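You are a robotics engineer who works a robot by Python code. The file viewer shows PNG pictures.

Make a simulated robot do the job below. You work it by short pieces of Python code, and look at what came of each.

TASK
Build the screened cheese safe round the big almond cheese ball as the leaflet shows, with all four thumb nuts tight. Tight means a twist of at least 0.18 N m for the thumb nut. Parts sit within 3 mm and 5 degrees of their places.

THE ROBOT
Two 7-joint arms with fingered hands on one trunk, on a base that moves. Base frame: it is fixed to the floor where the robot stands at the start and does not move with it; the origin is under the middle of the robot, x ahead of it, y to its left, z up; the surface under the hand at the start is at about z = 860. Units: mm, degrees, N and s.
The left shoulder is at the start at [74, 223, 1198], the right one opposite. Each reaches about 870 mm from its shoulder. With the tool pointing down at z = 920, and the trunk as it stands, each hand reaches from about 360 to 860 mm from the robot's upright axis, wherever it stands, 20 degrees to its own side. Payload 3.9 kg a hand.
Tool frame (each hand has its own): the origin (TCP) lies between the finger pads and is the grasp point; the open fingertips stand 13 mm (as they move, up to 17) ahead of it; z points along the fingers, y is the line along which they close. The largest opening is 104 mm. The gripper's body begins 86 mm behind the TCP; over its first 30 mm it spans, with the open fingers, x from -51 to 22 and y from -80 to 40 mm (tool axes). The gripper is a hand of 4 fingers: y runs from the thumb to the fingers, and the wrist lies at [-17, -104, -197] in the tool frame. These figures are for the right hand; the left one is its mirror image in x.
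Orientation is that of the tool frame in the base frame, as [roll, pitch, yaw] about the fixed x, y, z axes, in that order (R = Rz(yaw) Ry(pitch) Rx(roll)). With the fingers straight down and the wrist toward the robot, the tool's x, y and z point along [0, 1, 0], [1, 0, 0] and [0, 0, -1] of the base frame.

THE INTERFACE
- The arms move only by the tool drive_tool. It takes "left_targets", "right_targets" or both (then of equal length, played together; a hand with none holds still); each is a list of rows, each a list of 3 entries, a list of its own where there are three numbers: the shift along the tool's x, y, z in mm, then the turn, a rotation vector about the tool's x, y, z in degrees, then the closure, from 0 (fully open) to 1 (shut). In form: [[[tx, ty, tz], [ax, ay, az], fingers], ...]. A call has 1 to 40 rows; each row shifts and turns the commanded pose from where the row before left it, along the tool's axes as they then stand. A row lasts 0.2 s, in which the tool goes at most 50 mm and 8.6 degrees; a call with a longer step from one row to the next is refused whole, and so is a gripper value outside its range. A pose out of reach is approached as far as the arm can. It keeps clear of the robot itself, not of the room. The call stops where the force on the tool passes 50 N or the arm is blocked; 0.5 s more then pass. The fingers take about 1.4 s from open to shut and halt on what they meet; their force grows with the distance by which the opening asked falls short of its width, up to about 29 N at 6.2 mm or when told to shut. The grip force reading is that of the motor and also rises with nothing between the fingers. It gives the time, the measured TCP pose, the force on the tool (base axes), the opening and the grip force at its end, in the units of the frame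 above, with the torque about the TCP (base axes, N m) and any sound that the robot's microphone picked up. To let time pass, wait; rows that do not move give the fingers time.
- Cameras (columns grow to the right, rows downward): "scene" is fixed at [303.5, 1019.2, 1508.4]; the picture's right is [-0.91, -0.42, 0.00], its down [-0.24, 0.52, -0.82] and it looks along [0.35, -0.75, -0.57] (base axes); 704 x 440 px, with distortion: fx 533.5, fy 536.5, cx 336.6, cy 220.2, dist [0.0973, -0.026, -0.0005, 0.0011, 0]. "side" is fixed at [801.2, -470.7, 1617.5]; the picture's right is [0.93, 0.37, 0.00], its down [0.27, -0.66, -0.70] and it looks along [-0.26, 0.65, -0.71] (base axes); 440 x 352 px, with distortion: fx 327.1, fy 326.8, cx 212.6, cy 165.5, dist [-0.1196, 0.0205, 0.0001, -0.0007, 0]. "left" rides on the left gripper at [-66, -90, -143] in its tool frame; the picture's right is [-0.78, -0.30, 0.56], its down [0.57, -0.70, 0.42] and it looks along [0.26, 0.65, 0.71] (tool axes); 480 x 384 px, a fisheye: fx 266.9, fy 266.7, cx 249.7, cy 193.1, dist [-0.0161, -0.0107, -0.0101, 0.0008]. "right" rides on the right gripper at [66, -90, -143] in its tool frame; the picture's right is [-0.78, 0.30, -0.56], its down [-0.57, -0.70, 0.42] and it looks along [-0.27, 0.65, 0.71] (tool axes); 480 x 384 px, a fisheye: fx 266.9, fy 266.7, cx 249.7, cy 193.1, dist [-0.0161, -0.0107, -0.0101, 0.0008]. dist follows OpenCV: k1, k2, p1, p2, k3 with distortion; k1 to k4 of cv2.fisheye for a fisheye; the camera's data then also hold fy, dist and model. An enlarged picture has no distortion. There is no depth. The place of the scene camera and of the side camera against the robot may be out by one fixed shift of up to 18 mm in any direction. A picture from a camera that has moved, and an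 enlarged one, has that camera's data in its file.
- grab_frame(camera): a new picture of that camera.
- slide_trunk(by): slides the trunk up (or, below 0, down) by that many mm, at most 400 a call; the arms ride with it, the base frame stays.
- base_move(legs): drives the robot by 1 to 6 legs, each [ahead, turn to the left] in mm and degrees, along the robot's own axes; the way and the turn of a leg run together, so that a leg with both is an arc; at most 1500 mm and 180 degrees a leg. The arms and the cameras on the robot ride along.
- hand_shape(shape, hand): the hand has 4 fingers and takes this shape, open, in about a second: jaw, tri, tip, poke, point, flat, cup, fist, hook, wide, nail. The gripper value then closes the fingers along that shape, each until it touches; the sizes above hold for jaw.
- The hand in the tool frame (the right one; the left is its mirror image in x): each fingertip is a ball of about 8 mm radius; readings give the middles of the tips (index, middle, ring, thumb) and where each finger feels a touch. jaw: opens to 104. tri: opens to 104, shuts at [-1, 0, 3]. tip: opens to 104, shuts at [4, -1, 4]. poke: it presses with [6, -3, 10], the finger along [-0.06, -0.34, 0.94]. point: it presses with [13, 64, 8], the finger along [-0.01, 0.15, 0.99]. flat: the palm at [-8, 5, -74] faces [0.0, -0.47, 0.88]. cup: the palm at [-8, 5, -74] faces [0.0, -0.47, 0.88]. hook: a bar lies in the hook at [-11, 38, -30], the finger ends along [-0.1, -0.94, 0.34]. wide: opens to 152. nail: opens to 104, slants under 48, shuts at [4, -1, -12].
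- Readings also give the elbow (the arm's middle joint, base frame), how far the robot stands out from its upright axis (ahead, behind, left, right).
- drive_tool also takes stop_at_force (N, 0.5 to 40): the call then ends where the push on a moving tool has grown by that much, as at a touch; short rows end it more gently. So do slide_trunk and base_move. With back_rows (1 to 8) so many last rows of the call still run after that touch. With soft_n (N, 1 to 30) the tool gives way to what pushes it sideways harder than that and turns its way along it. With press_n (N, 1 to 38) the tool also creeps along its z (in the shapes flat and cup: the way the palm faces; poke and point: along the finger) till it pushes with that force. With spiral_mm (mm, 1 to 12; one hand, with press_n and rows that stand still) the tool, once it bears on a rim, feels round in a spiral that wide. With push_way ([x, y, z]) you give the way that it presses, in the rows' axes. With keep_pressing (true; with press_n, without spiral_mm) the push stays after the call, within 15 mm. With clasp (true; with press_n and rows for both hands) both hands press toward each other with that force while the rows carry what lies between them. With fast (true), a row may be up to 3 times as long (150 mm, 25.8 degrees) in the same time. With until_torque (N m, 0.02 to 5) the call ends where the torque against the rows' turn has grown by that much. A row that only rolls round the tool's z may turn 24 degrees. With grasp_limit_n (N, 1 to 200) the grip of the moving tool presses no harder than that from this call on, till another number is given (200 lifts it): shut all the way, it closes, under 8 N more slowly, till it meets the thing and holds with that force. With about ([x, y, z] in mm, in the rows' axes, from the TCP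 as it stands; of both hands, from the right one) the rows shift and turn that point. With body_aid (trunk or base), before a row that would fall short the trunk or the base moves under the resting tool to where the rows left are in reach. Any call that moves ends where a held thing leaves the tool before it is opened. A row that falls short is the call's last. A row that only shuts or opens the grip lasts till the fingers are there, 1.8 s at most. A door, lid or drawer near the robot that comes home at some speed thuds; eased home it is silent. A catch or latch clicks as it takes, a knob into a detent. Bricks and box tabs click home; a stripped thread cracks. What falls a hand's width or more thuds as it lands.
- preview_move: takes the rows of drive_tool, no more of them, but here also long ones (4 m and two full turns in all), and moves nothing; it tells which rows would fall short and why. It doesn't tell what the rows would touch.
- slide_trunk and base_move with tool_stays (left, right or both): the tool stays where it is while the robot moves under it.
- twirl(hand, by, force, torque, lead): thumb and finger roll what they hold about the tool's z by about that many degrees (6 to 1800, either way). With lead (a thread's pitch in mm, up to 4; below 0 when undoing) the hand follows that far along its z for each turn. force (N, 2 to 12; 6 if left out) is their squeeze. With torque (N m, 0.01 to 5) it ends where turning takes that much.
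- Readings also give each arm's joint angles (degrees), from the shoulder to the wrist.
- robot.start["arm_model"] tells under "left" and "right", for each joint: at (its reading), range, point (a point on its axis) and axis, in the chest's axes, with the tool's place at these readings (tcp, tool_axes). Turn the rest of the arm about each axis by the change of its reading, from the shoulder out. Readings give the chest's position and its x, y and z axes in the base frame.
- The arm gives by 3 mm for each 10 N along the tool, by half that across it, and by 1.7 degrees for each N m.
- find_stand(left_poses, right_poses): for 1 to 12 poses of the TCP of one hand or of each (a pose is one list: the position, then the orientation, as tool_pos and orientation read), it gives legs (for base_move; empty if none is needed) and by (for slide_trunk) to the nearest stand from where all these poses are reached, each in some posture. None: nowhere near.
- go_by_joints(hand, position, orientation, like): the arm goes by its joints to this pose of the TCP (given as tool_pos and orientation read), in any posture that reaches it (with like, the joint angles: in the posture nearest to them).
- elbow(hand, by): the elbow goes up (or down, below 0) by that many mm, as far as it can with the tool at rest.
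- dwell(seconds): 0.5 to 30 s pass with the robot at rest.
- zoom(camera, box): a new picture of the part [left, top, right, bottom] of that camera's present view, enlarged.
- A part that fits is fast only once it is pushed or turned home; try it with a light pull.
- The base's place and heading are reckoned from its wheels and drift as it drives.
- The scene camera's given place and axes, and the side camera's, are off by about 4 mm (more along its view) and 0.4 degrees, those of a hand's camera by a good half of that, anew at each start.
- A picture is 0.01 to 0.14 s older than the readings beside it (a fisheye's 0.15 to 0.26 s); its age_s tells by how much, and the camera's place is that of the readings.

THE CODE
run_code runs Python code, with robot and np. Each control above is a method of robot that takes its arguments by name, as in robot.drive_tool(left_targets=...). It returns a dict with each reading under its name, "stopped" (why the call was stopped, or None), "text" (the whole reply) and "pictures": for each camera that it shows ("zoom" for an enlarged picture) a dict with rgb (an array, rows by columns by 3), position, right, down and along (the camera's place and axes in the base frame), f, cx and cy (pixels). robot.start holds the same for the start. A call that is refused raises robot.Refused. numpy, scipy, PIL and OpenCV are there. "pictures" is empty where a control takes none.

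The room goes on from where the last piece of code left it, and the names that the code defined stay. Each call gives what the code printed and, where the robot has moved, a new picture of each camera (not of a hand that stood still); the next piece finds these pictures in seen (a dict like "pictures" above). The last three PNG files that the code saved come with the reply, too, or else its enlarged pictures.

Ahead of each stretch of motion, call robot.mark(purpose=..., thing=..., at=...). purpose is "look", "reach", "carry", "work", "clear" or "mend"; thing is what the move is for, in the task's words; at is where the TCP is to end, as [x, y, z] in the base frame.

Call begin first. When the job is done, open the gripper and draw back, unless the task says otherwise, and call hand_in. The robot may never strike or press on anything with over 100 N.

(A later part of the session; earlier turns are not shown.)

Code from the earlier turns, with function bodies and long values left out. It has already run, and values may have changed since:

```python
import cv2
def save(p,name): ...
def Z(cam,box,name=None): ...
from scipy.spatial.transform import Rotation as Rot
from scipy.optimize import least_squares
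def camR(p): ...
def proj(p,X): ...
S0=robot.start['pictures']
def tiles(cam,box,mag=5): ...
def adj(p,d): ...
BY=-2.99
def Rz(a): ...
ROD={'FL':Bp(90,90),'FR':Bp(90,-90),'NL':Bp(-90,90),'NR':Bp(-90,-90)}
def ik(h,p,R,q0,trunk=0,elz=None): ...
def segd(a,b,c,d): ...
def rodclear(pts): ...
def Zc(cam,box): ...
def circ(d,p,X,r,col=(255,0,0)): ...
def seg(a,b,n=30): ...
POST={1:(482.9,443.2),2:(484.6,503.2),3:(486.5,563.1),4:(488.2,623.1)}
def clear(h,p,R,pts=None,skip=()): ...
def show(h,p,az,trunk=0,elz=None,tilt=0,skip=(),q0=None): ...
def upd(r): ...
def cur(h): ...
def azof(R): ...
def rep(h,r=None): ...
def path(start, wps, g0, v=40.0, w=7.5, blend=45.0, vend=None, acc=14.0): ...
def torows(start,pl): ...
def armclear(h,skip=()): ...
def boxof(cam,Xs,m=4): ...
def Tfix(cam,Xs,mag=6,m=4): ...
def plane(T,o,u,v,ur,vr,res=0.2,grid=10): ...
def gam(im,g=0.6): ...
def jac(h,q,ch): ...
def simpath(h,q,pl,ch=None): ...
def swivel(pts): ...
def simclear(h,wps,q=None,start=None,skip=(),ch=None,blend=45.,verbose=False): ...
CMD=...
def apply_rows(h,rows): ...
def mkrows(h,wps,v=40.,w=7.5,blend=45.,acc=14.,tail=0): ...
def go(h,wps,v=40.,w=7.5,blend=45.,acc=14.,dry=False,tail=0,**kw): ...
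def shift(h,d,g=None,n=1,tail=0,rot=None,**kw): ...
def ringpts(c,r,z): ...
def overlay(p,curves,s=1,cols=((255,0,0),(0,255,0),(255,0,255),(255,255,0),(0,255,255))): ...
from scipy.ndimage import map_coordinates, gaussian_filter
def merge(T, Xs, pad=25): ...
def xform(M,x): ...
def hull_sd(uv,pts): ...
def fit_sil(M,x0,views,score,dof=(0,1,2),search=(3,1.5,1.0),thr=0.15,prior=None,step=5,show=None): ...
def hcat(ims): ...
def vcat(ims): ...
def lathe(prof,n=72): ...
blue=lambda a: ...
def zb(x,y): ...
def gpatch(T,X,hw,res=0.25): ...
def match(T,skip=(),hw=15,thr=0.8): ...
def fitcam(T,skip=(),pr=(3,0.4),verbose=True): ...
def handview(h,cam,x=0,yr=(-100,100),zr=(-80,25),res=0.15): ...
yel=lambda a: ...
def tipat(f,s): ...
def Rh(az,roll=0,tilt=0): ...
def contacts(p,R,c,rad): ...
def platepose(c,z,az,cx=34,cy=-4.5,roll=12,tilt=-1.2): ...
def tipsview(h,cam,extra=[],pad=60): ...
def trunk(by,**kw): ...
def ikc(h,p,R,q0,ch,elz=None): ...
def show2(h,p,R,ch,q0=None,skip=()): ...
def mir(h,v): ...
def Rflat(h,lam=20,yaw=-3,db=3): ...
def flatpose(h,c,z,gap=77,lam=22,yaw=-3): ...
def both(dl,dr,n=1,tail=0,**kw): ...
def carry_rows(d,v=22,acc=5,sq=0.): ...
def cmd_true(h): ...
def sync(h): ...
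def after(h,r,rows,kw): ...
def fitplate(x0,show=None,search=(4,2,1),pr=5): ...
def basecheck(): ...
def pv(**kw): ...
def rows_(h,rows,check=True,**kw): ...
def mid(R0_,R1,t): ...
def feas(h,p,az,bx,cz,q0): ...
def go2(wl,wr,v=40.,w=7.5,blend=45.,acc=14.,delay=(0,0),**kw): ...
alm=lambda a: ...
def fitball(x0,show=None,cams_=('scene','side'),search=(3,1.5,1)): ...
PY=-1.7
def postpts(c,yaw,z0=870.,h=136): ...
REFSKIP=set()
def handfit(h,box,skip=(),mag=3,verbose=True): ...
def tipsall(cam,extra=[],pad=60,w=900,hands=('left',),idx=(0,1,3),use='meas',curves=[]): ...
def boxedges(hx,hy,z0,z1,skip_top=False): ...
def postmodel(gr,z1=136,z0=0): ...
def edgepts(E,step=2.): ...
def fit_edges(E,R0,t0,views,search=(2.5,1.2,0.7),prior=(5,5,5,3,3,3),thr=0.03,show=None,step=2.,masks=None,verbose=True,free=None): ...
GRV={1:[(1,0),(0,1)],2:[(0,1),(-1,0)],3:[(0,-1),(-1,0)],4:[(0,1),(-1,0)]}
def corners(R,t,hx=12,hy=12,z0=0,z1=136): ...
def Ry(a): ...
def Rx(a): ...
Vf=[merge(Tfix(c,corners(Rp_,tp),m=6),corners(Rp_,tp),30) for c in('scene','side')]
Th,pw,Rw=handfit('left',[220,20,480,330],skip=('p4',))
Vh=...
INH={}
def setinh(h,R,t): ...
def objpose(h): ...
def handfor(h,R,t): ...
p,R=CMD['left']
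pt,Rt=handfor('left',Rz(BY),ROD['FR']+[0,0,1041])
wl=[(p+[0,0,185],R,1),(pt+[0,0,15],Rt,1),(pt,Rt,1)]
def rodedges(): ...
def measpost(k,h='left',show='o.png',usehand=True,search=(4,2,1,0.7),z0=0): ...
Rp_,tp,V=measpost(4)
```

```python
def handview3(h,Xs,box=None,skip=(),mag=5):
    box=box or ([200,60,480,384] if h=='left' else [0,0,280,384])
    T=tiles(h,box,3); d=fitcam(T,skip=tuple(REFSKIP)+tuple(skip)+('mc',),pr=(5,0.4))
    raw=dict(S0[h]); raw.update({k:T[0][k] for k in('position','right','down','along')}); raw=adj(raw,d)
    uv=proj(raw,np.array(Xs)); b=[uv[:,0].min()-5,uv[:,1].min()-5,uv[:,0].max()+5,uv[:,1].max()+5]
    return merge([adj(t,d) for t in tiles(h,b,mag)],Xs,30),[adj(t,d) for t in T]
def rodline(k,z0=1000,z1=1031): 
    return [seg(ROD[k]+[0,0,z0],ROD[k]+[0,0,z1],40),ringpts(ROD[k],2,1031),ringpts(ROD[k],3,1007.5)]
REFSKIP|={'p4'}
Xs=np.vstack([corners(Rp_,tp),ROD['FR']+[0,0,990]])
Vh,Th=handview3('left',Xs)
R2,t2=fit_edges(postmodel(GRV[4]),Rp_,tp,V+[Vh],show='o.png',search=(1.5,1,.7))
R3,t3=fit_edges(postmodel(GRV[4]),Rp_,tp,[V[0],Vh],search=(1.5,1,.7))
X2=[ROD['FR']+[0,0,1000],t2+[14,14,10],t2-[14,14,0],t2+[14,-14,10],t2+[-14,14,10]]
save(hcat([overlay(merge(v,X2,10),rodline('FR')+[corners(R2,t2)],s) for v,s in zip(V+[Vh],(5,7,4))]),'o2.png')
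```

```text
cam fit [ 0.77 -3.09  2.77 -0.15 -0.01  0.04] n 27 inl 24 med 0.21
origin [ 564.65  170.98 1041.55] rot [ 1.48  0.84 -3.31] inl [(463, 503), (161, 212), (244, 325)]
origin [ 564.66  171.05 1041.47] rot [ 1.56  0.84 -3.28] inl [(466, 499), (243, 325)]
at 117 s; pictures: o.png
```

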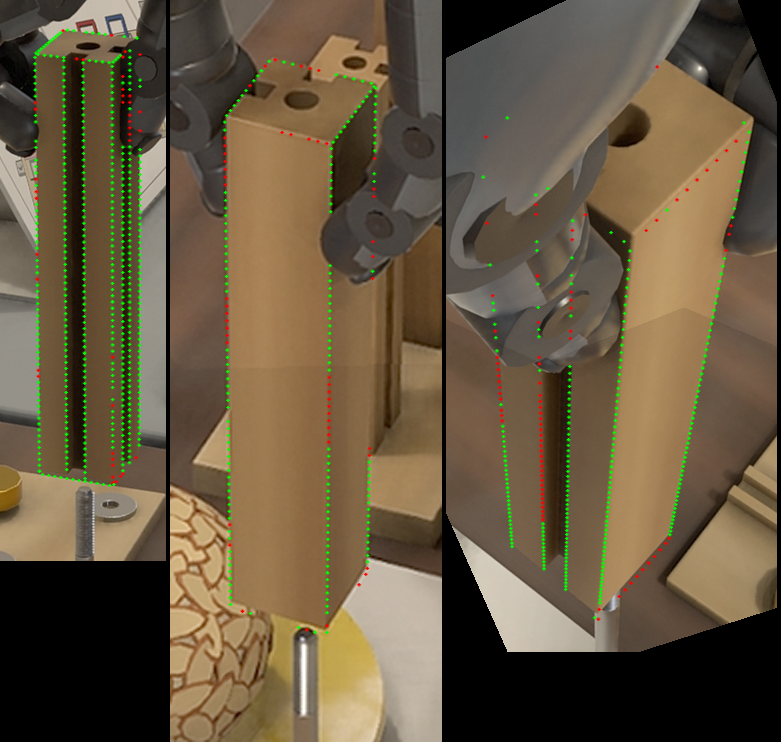

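View /workdir/runs/start0/o2.png

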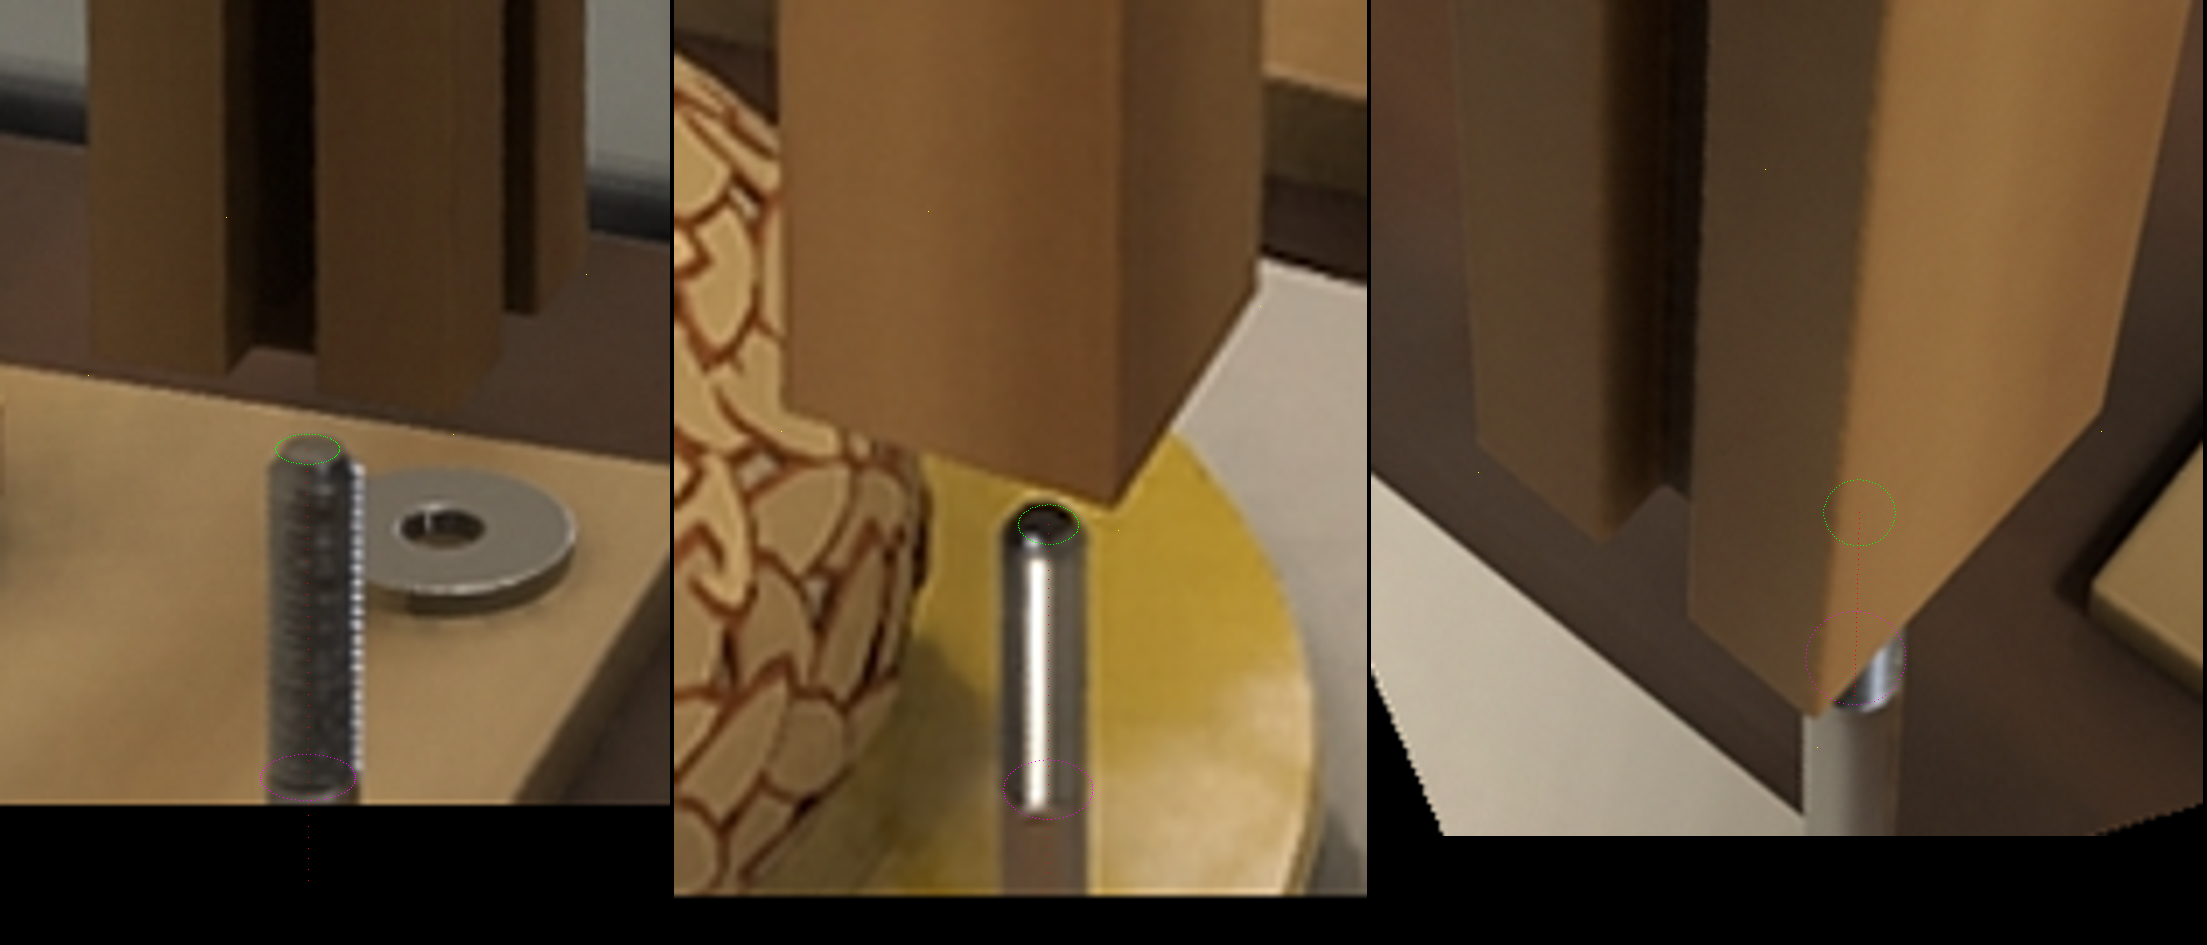

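```python
PH=134.
def postmodel(gr):
    E=boxedges(12,12,0,PH)
    for g in gr:
        n=np.array([g[0],g[1],0.]); t=np.array([-g[1],g[0],0.])
        for s in(-3,3): E.append((12*n+s*t,12*n+s*t+[0,0,PH],[n]))
    return E
def corners(R,t,hx=12,hy=12,z0=0,z1=134): return np.array([t+R@[a,b,z] for a in(-hx,hx) for b in(-hy,hy) for z in(z0,z1)])
R2,t2=fit_edges(postmodel(GRV[4]),R2,t2+R2@[0,0,2],V+[Vh],search=(1.2,.7))
fit_edges(postmodel(GRV[4]),R2,t2,V,search=(1.2,.7))
for k in ROD: ROD[k]=ROD[k]+[-0.25,0,0]
setinh('left',R2,t2)
pt,Rt=handfor('left',Rz(BY),ROD['FR']+[0,0,1035])
go('left',[(pt,Rt,1)],v=6,acc=4,w=1)
def measpost(k,rod,h='left',show='o.png',search=(3,1.5,1,0.7)):
    R,t=objpose(h); Xs=np.vstack([corners(R,t),t-[0,0,25]])
    V=[merge(Tfix(c,Xs,m=6),Xs,30) for c in('scene','side')]
    V.append(handview3(h,Xs)[0])
    R,t=fit_edges(postmodel(GRV[k]),R,t,V,show=show,search=search); setinh(h,R,t); print('bottom minus rod',t-ROD[rod]); return R,t,V
R2,t2,V=measpost(4,'FR')
```

```text
origin [ 564.67  170.96 1043.43] rot [ 1.52  0.85 -3.35] inl [(456, 499), (178, 221), (242, 334)]
origin [ 564.7   170.74 1043.51] rot [ 1.21  0.76 -3.3 ] inl [(451, 499), (184, 230)]
left t 117.8 pos [ 567.4  165.3 1149.7] az -4.13 zax [-1.3  -1.41] F [0.0, 0.1, -0.7] T [-0.02, -0.01, 0.01] w 17.7 gf 11.3 stop None
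   q [54.6, 66.9, -51.9, 118.2, 53.5, -73.0, 60.3] el [227.8, 445.0, 1298.4] chest [-34.1, 0.2, 1330.4] tips [[-7.8, 14.6, 2.5], [10.8, 15.1, 4.5], [29.8, -3.6, -63.7], [-0.2, -15.2, 1.9]]
   > left_touch: [[-8.3, 9.7, 3.1], [11.1, 8.9, 3.7], -, [-0.9, -11.3, 1.7]]
   > left joints allow a turn about the tool's z of: [210.0, -150.0]
   cmd [ 569.16  165.93 1149.8 ] meas-cmd [-1.76 -0.63 -0.1 ]
cam fit [-1.87 -0.67  2.37 -0.17 -0.07 -0.18] n 29 inl 28 med 0.14
origin [ 565.54  166.86 1034.9 ] rot [-0.89  0.72 -2.2 ] inl [(447, 507), (171, 238), (276, 339)]
bottom minus rod [  -1.69   -1.47 1034.9 ]
at 118 s; pictures: scene, left, side, o.png
```

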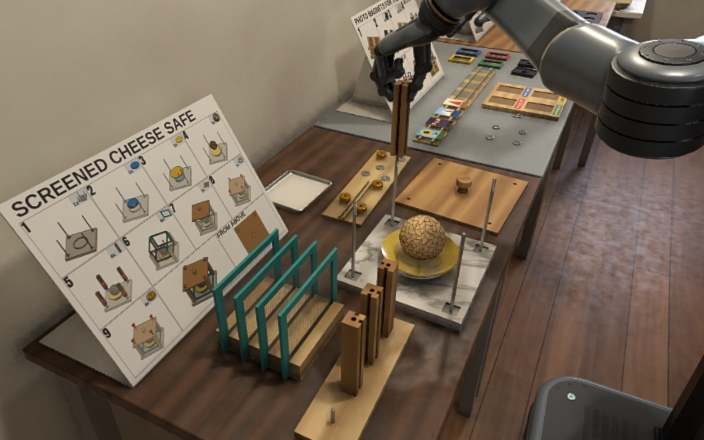

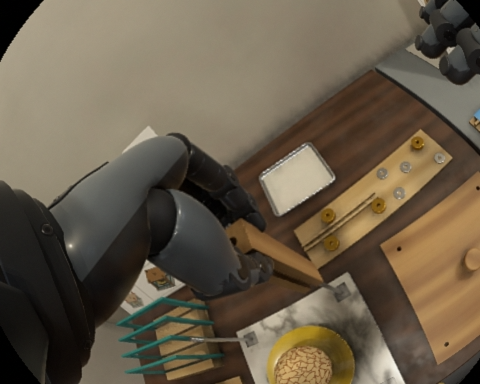

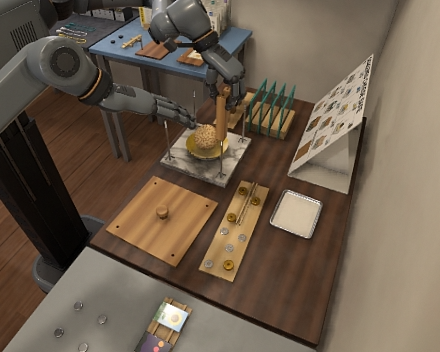

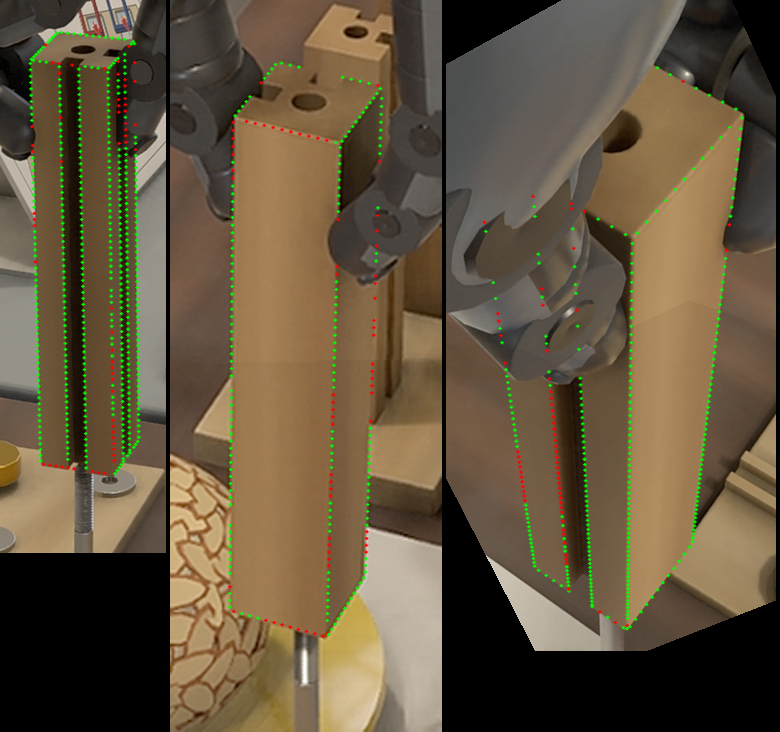

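```python
shift('left',(1.6,1.4,-1.5),n=2)
R2,t2,V=measpost(4,'FR',search=(2,1,.7))
```

```text
left t 118.6 pos [ 571.2  167.6 1148.1] az -4.13 zax [-1.3  -1.41] F [0.1, 0.9, -0.4] T [0.03, -0.01, 0.0] w 17.7 gf 11.8 stop None
   q [54.5, 66.9, -51.9, 117.8, 53.5, -72.7, 60.0] el [227.8, 445.0, 1298.4] chest [-33.9, 0.1, 1330.4] tips [[-7.8, 14.6, 2.5], [10.8, 15.1, 4.5], [29.8, -3.6, -63.7], [-0.2, -15.2, 1.9]]
   > left_touch: [[-8.1, 10.2, 3.2], [10.9, 8.9, 3.1], -, [0.2, -10.4, 1.1]]
   > left joints allow a turn about the tool's z of: [200.0, -150.0]
   cmd [ 570.76  167.33 1148.3 ] meas-cmd [ 0.44  0.27 -0.2 ]
cam fit [ 0.86 -0.93  1.56 -0.2  -0.04 -0.1 ] n 31 inl 29 med 0.19
origin [ 567.81  167.64 1033.59] rot [-1.02  0.72 -2.16] inl [(412, 481), (180, 240), (269, 343)]
bottom minus rod [   0.58   -0.69 1033.59]
at 119 s; pictures: scene, side, o.png
```

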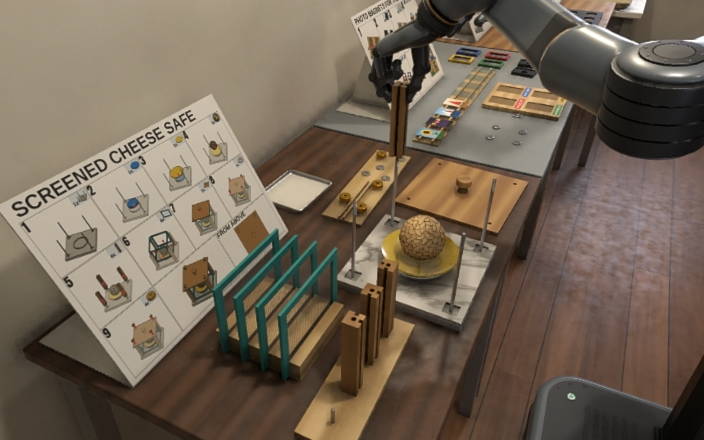

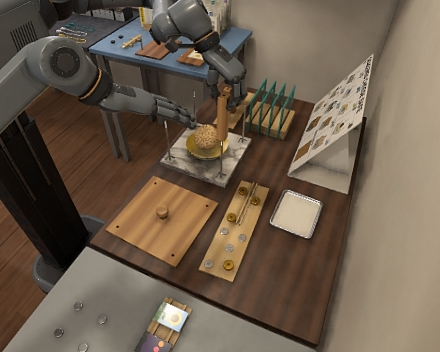

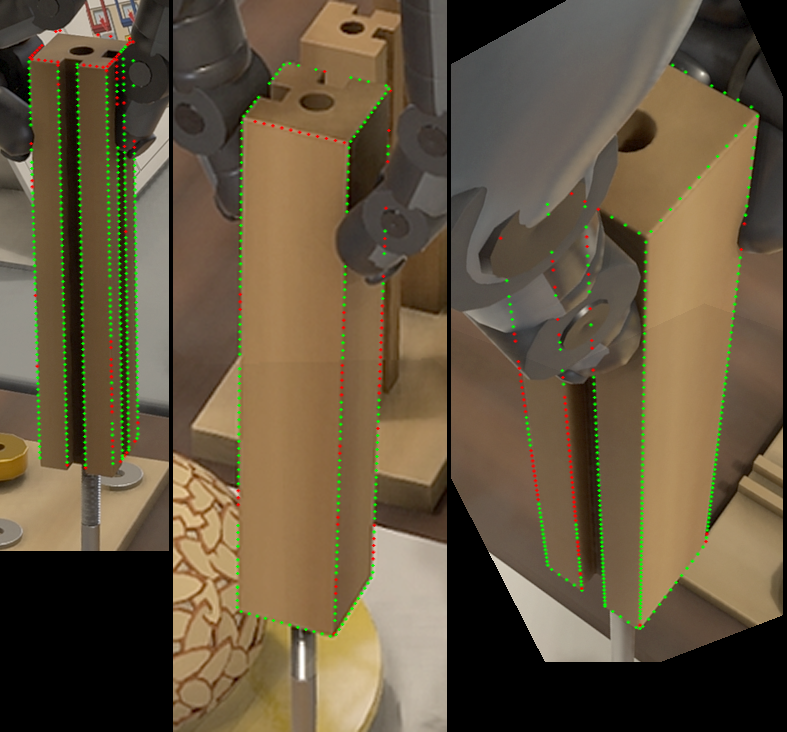

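```python
r=shift('left',(-0.5,0.4,-15),n=5,stop_at_force=3)
if not r['stopped']:
    R,t=objpose('left'); g=t+R@[0,0,116]; dxy=ROD['FR'][:2]-g[:2]; print(dxy)
    p,Rc=CMD['left']; Rn=Rz(BY-np.degrees(np.arctan2(R[1,0],R[0,0])))@Rc
    rows=mkrows('left',[(p+np.r_[dxy,-50],Rn,1),(p+np.r_[dxy,882-t[2]],Rn,1)],v=18,acc=8,tail=1)
    rows_('left',rows)
    setinh('left',Rz(BY),ROD['FR']+[0,0,882])
    R2,t2,V=measpost(4,'FR',search=(2,1,.7))
```

```text
left t 120.0 pos [ 568.8  167.7 1134.9] az -4.13 zax [-1.3  -1.41] F [0.6, 0.0, -0.7] T [-0.01, -0.01, -0.02] w 17.6 gf 12.0 stop None
   q [53.0, 66.5, -52.7, 117.8, 51.6, -71.5, 60.5] el [230.1, 447.2, 1293.7] chest [-34.0, 0.2, 1330.4] tips [[-7.8, 14.6, 2.5], [10.8, 15.1, 4.5], [29.8, -3.6, -63.7], [-0.2, -15.2, 1.9]]
   > left_touch: [[-7.8, 9.8, 2.9], [10.4, 9.2, 4.0], -, [0.9, -10.7, 0.5]]
   > left joints allow a turn about the tool's z of: [210.0, -150.0]
   cmd [ 570.26  167.73 1133.3 ] meas-cmd [-1.46 -0.03  1.6 ]
[-1.61 -1.71]
left t 122.3 pos [567.6 166.5 997. ] az -4.63 zax [-1.31 -1.3 ] F [0.8, -1.0, 0.1] T [0.03, -0.01, -0.01] w 18.0 gf 8.5 stop None
   q [42.6, 59.3, -61.2, 109.5, 34.6, -59.7, 63.8] el [219.1, 436.8, 1233.8] chest [-34.1, 0.0, 1330.7] tips [[-7.8, 14.6, 2.5], [11.5, 14.7, 2.4], [29.8, -3.6, -63.7], [-1.2, -15.3, 2.4]]
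   > left_touch: [[-7.8, 9.6, 4.4], [11.0, 9.3, 2.9], -, [0.0, -10.7, 0.7]]
   > left joints allow a turn about the tool's z of: [200.0, -90.0]
   cmd [568.65 166.01 996.71] meas-cmd [-1.05  0.49  0.29]
cam fit [-1.02  0.64  3.33 -0.33 -0.06 -0.  ] n 25 inl 23 med 0.15
origin [566.82 169.05 882.28] rot [ 0.   -0.18 -1.97] inl [(429, 485), (176, 249), (256, 328)]
bottom minus rod [ -0.41   0.73 882.28]
at 122 s; pictures: scene, left, side, o.png
```

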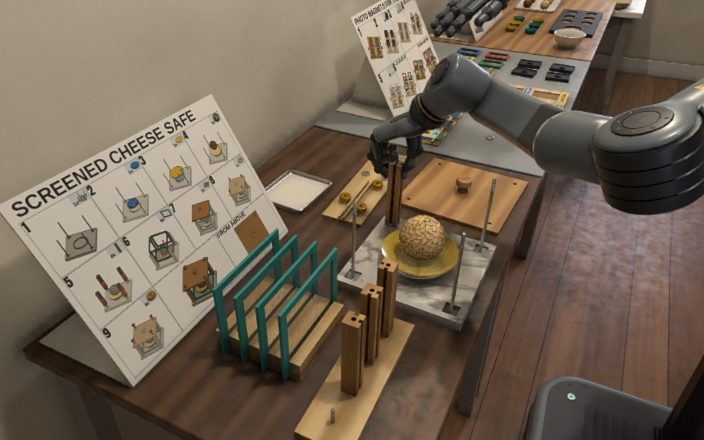

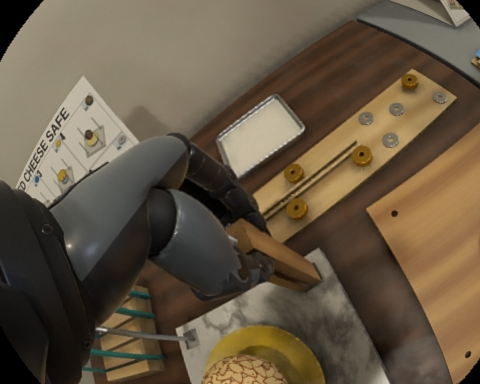

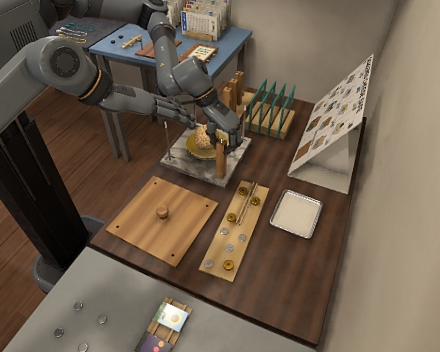

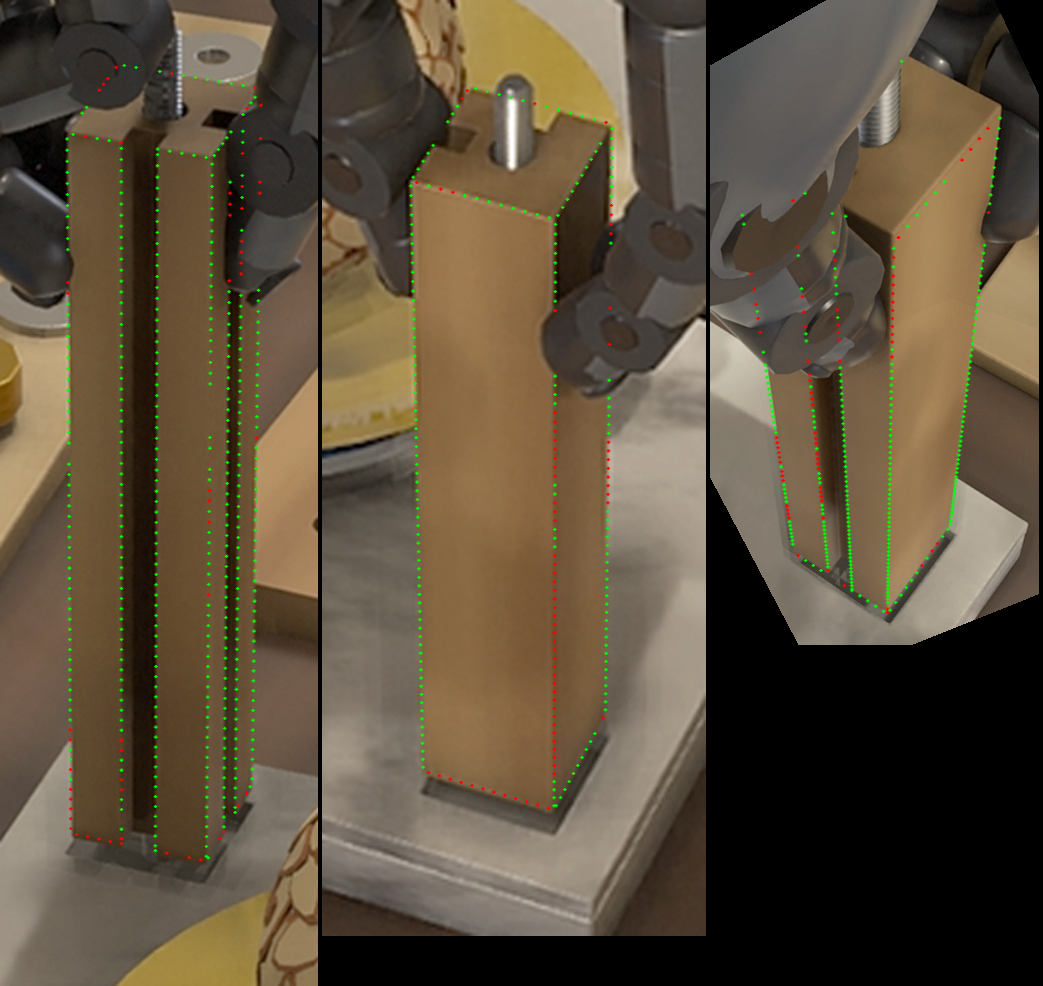

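```python
shift('left',(0.4,-0.8,-2.5),rot=(0,0,-1.0),n=2)
r=shift('left',(0,0,-9),n=5,stop_at_force=4,tail=2)
R2,t2,V=measpost(4,'FR',search=(4,2,1,.7))
```

```text
left t 122.9 pos [568.2 165.9 994.4] az -5.63 zax [-1.43 -1.27] F [-0.2, 0.0, 1.3] T [0.02, 0.02, 0.0] w 16.5 gf 7.8 stop None
   q [42.5, 59.2, -61.4, 109.1, 34.7, -58.7, 62.8] el [217.7, 436.9, 1234.8] chest [-34.1, 0.1, 1330.7] tips [[-7.5, 15.1, 3.7], [11.7, 14.7, 3.2], [29.8, -3.6, -63.7], [-0.9, -16.6, 2.4]]
   > left_touch: [[-7.4, 9.0, 4.5], [11.6, 9.0, 3.6], -, [0.7, -11.3, 1.1]]
   > left joints allow a turn about the tool's z of: [200.0, -90.0]
   cmd [569.05 165.21 994.21] meas-cmd [-0.85  0.69  0.19]
  resync; cmd was [569.05 165.21 985.21]
left t 124.2 pos [568.4 166.2 994. ] az -5.52 zax [-1.04 -1.41] F [0.4, 0.3, 1.0] T [0.01, -0.04, -0.01] w 16.5 gf 12.3 stop stopped in row 4 (left hand): the force on the tool changed by as much as was asked; the commanded pose now lies on the row's line, as far along as the tool got
   q [42.3, 59.2, -61.3, 109.0, 34.3, -58.4, 62.8] el [219.1, 439.0, 1234.0] chest [-34.5, 0.1, 1330.7] tips [[-7.5, 15.1, 3.7], [10.8, 13.9, 2.8], [29.8, -3.6, -63.7], [-0.2, -15.5, 2.3]]
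   > left_touch: [[-7.2, 8.6, 4.4], [11.1, 9.3, 4.4], -, [0.9, -10.8, 1.4]]
   > left joints allow a turn about the tool's z of: [200.0, -90.0]
   > stopped in row 4 (left hand): the force on the tool changed by as much as was asked; the commanded pose now lies on the row's line, as far along as the tool got
   cmd [568.17 165.48 993.05] meas-cmd [0.23 0.72 0.95]
cam fit [ 1.04 -0.77  0.68 -0.34 -0.11 -0.05] n 25 inl 23 med 0.17
origin [566.92 169.02 878.69] rot [ 0.15 -0.01 -3.7 ] inl [(422, 483), (152, 241), (239, 337)]
bottom minus rod [ -0.31   0.69 878.69]
at 124 s; pictures: scene, left, side, o.png
```

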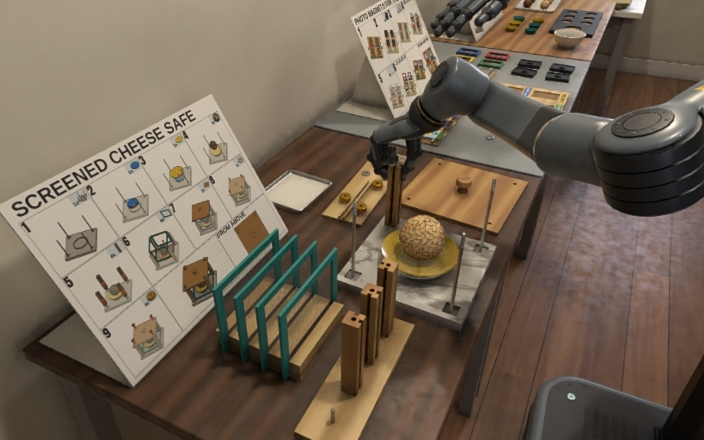

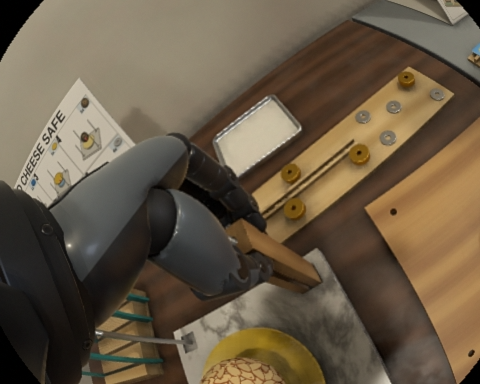

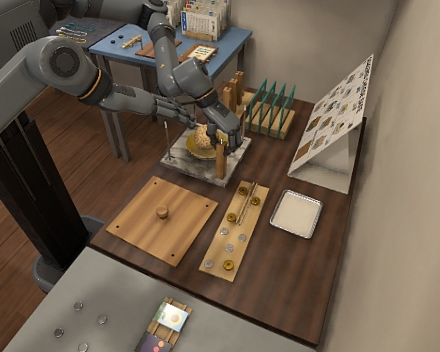

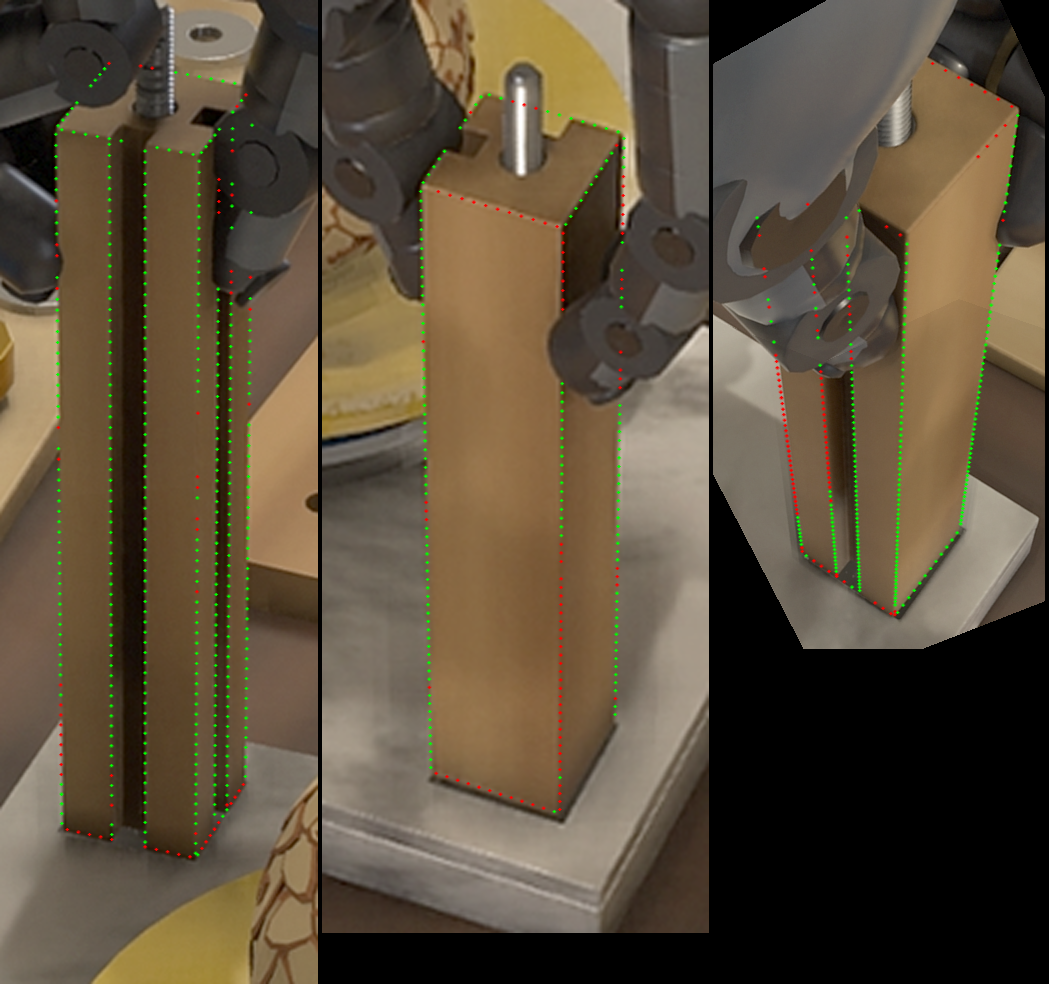

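```python
shift('left',(0.4,-0.9,1.5),rot=(0,0,0.6),n=2)
R2,t2,V=measpost(4,'FR',search=(1.5,1,.7))
```

```text
left t 124.9 pos [569.4 164.6 994.4] az -5.13 zax [-1.23 -1.4 ] F [1.0, -0.8, -0.2] T [0.0, -0.01, 0.0] w 16.0 gf 11.5 stop None
   q [42.4, 59.0, -61.3, 109.0, 34.2, -58.9, 63.4] el [218.7, 437.2, 1229.1] chest [-33.9, 0.2, 1330.7] tips [[-7.5, 15.1, 3.7], [10.8, 13.9, 2.8], [29.8, -3.6, -63.7], [-0.2, -15.5, 2.3]]
   > left_touch: [[-7.2, 9.1, 3.7], [10.8, 8.9, 2.0], -, [0.9, -11.7, 1.4]]
   > left joints allow a turn about the tool's z of: [200.0, -90.0]
   cmd [568.57 164.58 994.55] meas-cmd [ 0.83  0.02 -0.15]
cam fit [-1.65  0.64  1.23 -0.23 -0.13 -0.5 ] n 25 inl 23 med 0.17
origin [566.8  169.07 878.3 ] rot [ 0.05  0.09 -3.4 ] inl [(407, 483), (202, 240), (263, 333)]
bottom minus rod [ -0.44   0.74 878.3 ]
at 125 s; pictures: scene, side, o.png
```

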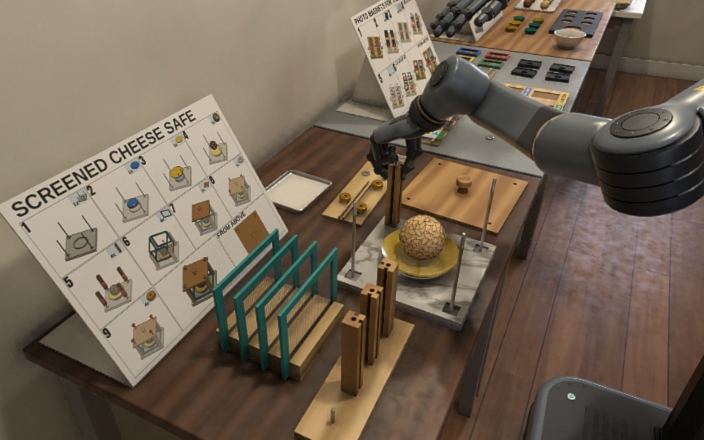

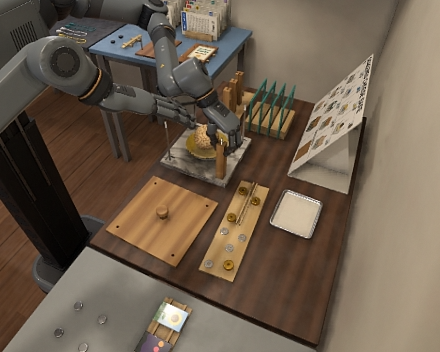

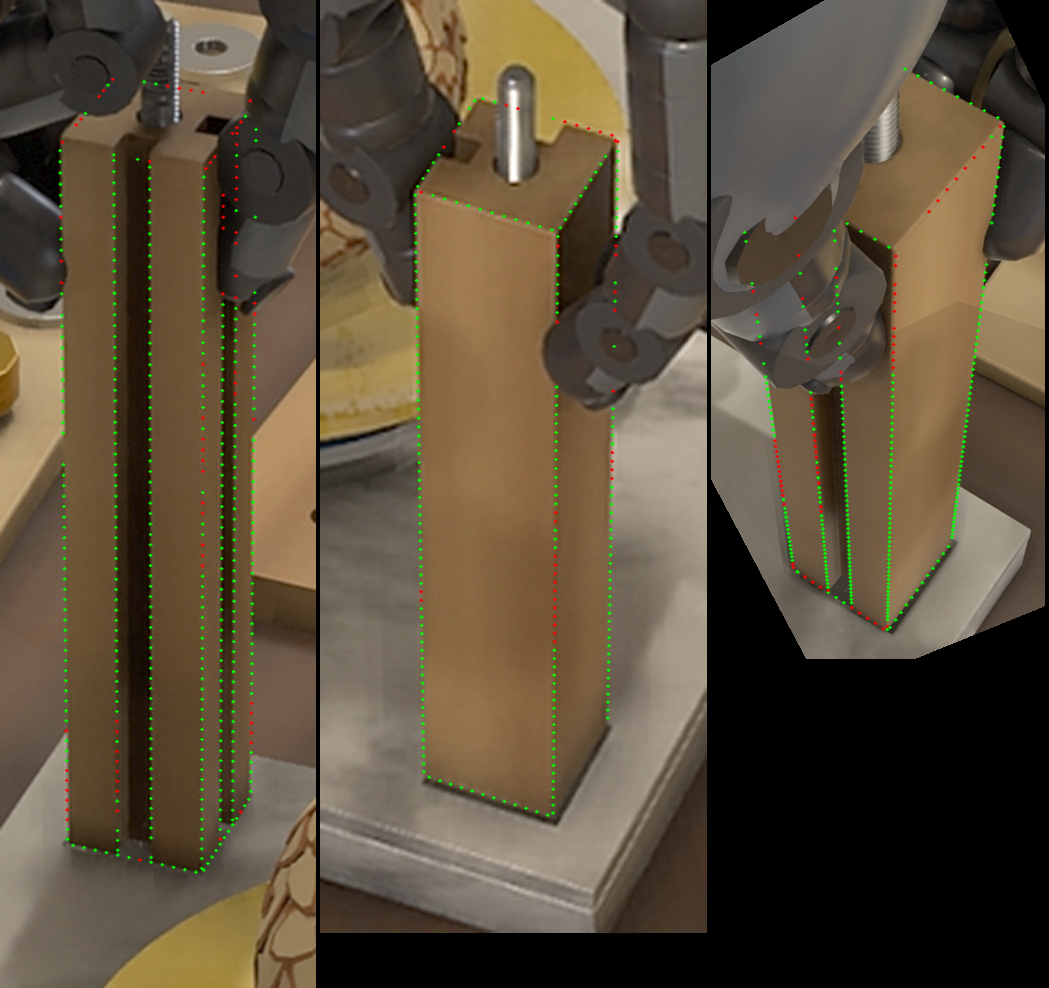

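```python
shift('left',(0.3,-1.3,2.2),n=2)
setinh('left',R2,t2+[0.2,-.6,1.5])
R2,t2,V=measpost(4,'FR',search=(1.5,1,.7))
```

```text
left t 126.0 pos [569.4 165.3 997. ] az -5.13 zax [-1.23 -1.4 ] F [0.5, 2.5, -1.4] T [-0.02, -0.02, 0.0] w 15.9 gf 12.3 stop None
   q [42.5, 59.0, -61.1, 109.3, 34.3, -59.3, 63.4] el [218.7, 437.2, 1229.1] chest [-34.0, 0.5, 1330.7] tips [[-7.5, 15.1, 3.7], [10.8, 13.9, 2.8], [29.8, -3.6, -63.7], [-0.2, -15.5, 2.3]]
   > left_touch: [[-8.8, 9.3, 3.9], [10.7, 9.3, 3.0], -, [1.3, -10.8, 0.7]]
   > left joints allow a turn about the tool's z of: [200.0, -80.0]
   cmd [568.87 163.28 996.75] meas-cmd [0.53 2.02 0.25]
cam fit [-0.56 -1.4   0.33 -0.35 -0.09 -0.05] n 25 inl 24 med 0.15
origin [566.78 167.91 880.98] rot [ 0.04  0.23 -3.53] inl [(423, 490), (182, 246), (278, 335)]
bottom minus rod [ -0.45  -0.42 880.98]
at 126 s; pictures: scene, side, o.png
```

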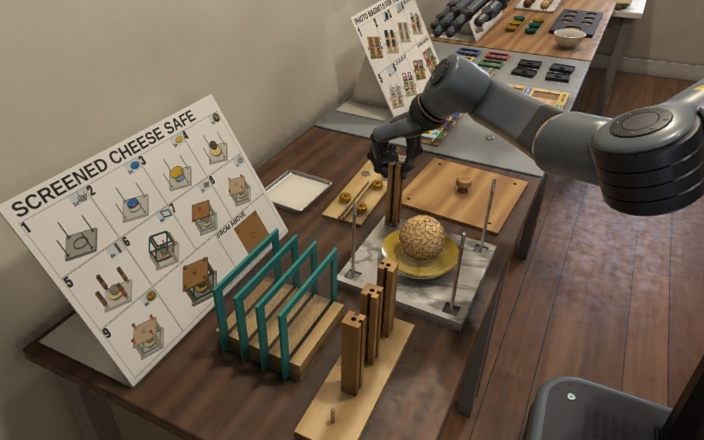

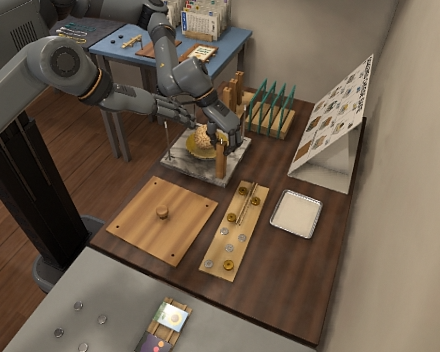

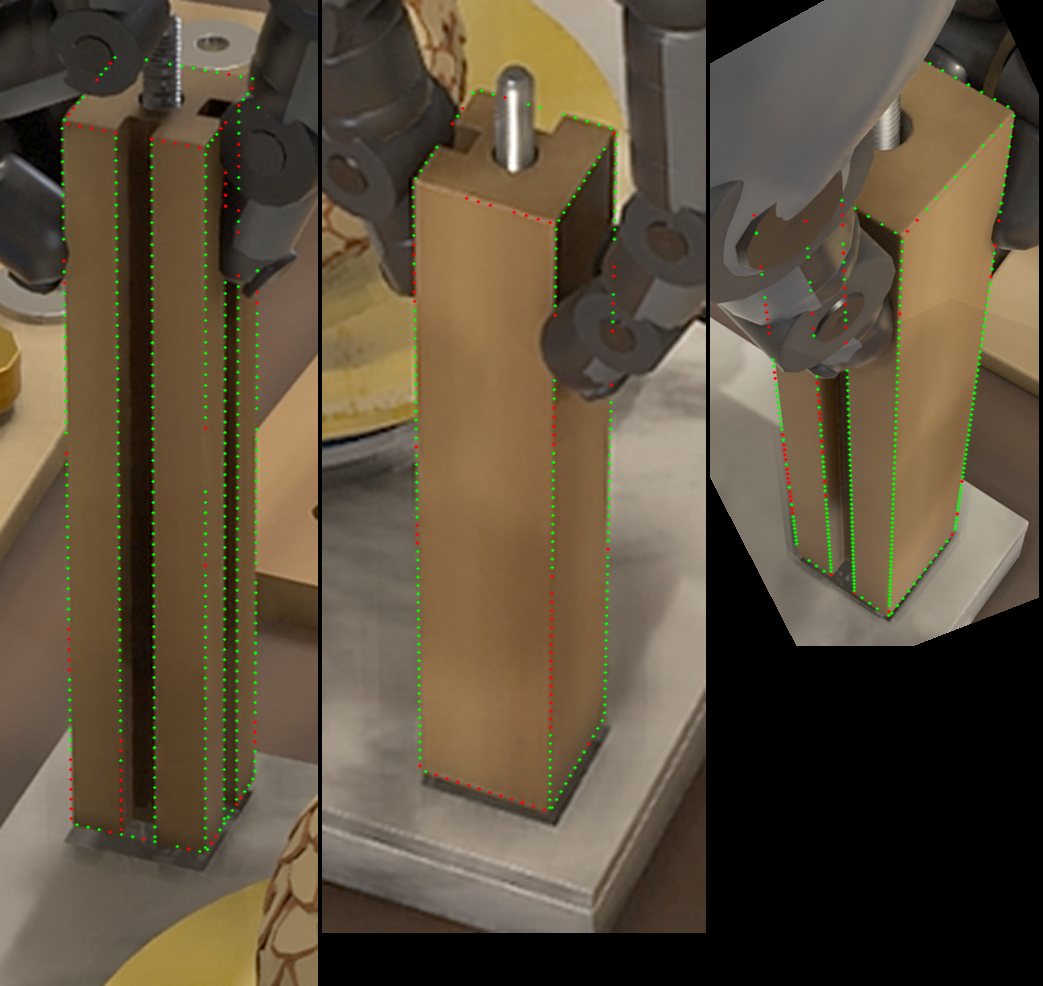

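```python
r=shift('left',(0,0.6,-10),n=5,stop_at_force=4,tail=2)
setinh('left',R2,np.r_[t2[:2],max(874,objpose('left')[1][2])])
R2,t2,V=measpost(4,'FR',search=(3,1.5,1,.7))
```

```text
resync; cmd was [568.87 163.88 986.75]
left t 127.4 pos [569.  164.7 993.4] az -5.03 zax [-1.13 -1.41] F [0.2, 2.1, 0.4] T [-0.04, 0.0, 0.03] w 15.9 gf 12.0 stop stopped in row 4 (left hand): the force on the tool changed by as much as was asked; the commanded pose now lies on the row's line, as far along as the tool got
   q [42.3, 58.6, -61.2, 108.8, 34.0, -59.1, 63.3] el [219.1, 432.8, 1230.8] chest [-34.4, 1.0, 1330.7] tips [[-7.5, 15.1, 3.7], [11.5, 14.7, 4.5], [29.8, -3.6, -63.7], [-0.2, -15.5, 2.3]]
   > left_touch: [[-8.3, 8.9, 4.3], [10.7, 9.3, 4.0], -, [0.2, -10.8, 1.2]]
   > left joints allow a turn about the tool's z of: [160.0, -90.0]
   > stopped in row 4 (left hand): the force on the tool changed by as much as was asked; the commanded pose now lies on the row's line, as far along as the tool got
   cmd [568.55 163.54 993.74] meas-cmd [ 0.45  1.16 -0.34]
cam fit [-0.16 -1.12  0.82 -0.23 -0.1  -0.06] n 24 inl 24 med 0.14
origin [567.28 167.63 878.62] rot [-0.15  0.16 -2.82] inl [(416, 478), (180, 238), (250, 343)]
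bottom minus rod [  0.04  -0.7  878.62]
at 127 s; pictures: scene, side, o.png
```

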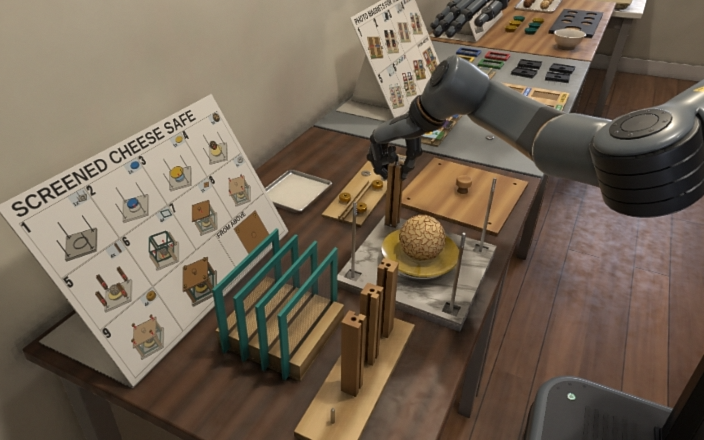

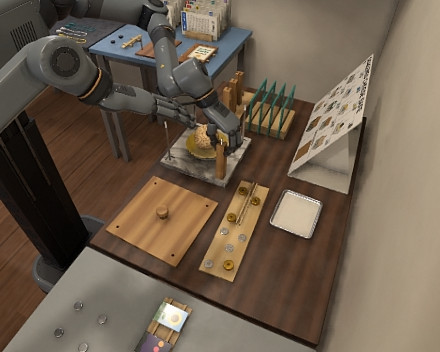

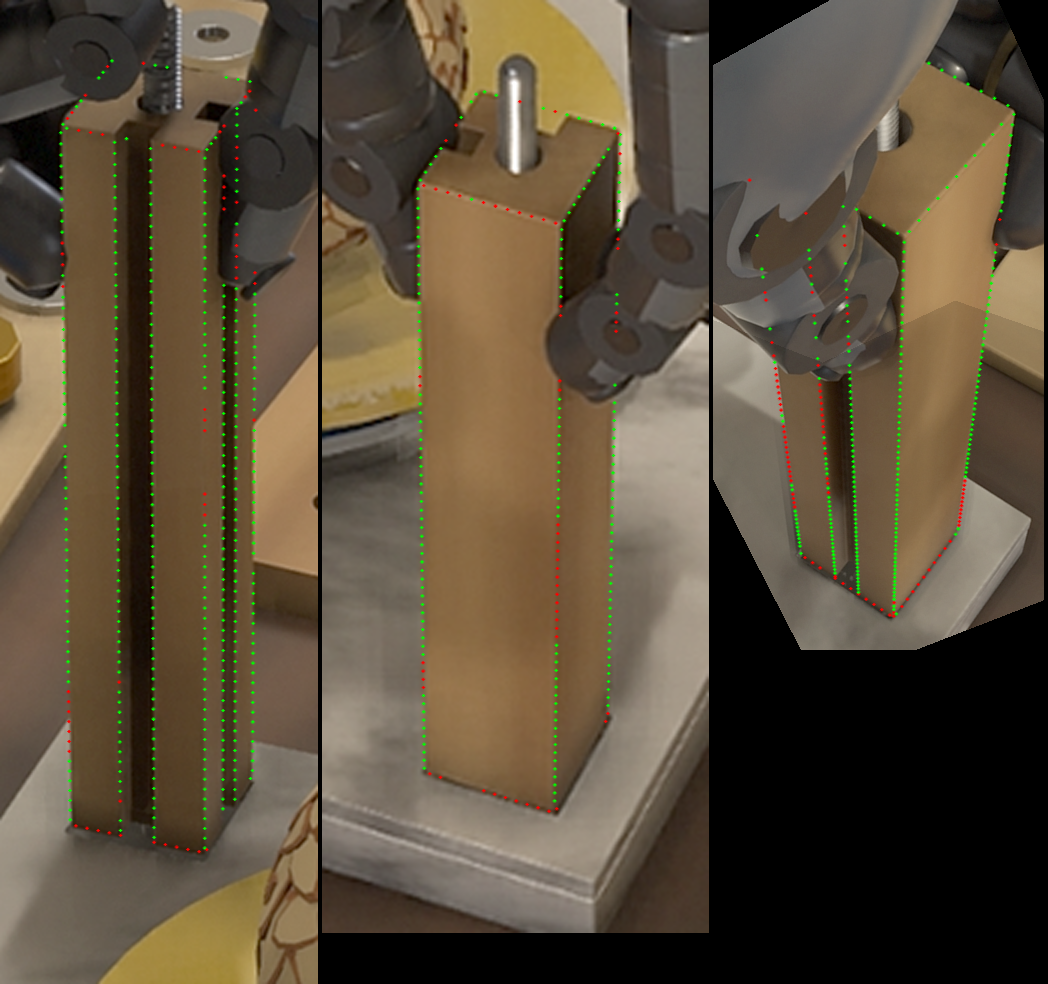

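```python
shift('left',(0,1.5,1.5),n=2,tail=3)
setinh('left',R2,t2+[0,.4,1.0])
R2,t2,V=measpost(4,'FR',search=(1.5,1,.7),show=None)
```

```text
left t 128.4 pos [568.6 166.2 994.9] az -5.23 zax [-1.25 -1.59] F [-0.1, 1.0, -1.0] T [-0.03, -0.01, 0.02] w 15.9 gf 12.2 stop None
   q [42.3, 58.9, -61.0, 109.0, 34.2, -59.1, 63.2] el [218.1, 434.8, 1230.6] chest [-34.0, 0.5, 1330.7] tips [[-7.5, 15.1, 3.7], [11.5, 14.7, 4.5], [29.8, -3.6, -63.7], [-0.2, -15.5, 2.3]]
   > left_mean force: [-0.12, 1.25, -0.68]
   > left_touch: [[-7.8, 9.4, 4.1], [10.5, 8.9, 3.8], -, [0.2, -11.0, 1.1]]
   > right_mean force: [-0.04, 0.16, -0.2]
   > left joints allow a turn about the tool's z of: [160.0, -90.0]
   cmd [568.55 165.04 995.24] meas-cmd [ 0.05  1.16 -0.34]
cam fit [-0.19 -1.8   0.34 -0.34 -0.14  0.02] n 22 inl 21 med 0.15
origin [566.86 167.9  879.31] rot [ 0.03  0.36 -2.59] inl [(413, 482), (180, 235), (284, 340)]
bottom minus rod [ -0.37  -0.43 879.31]
at 128 s; pictures: scene, side, 691_zoom.png, 692_zoom.png, 693_zoom.png
```

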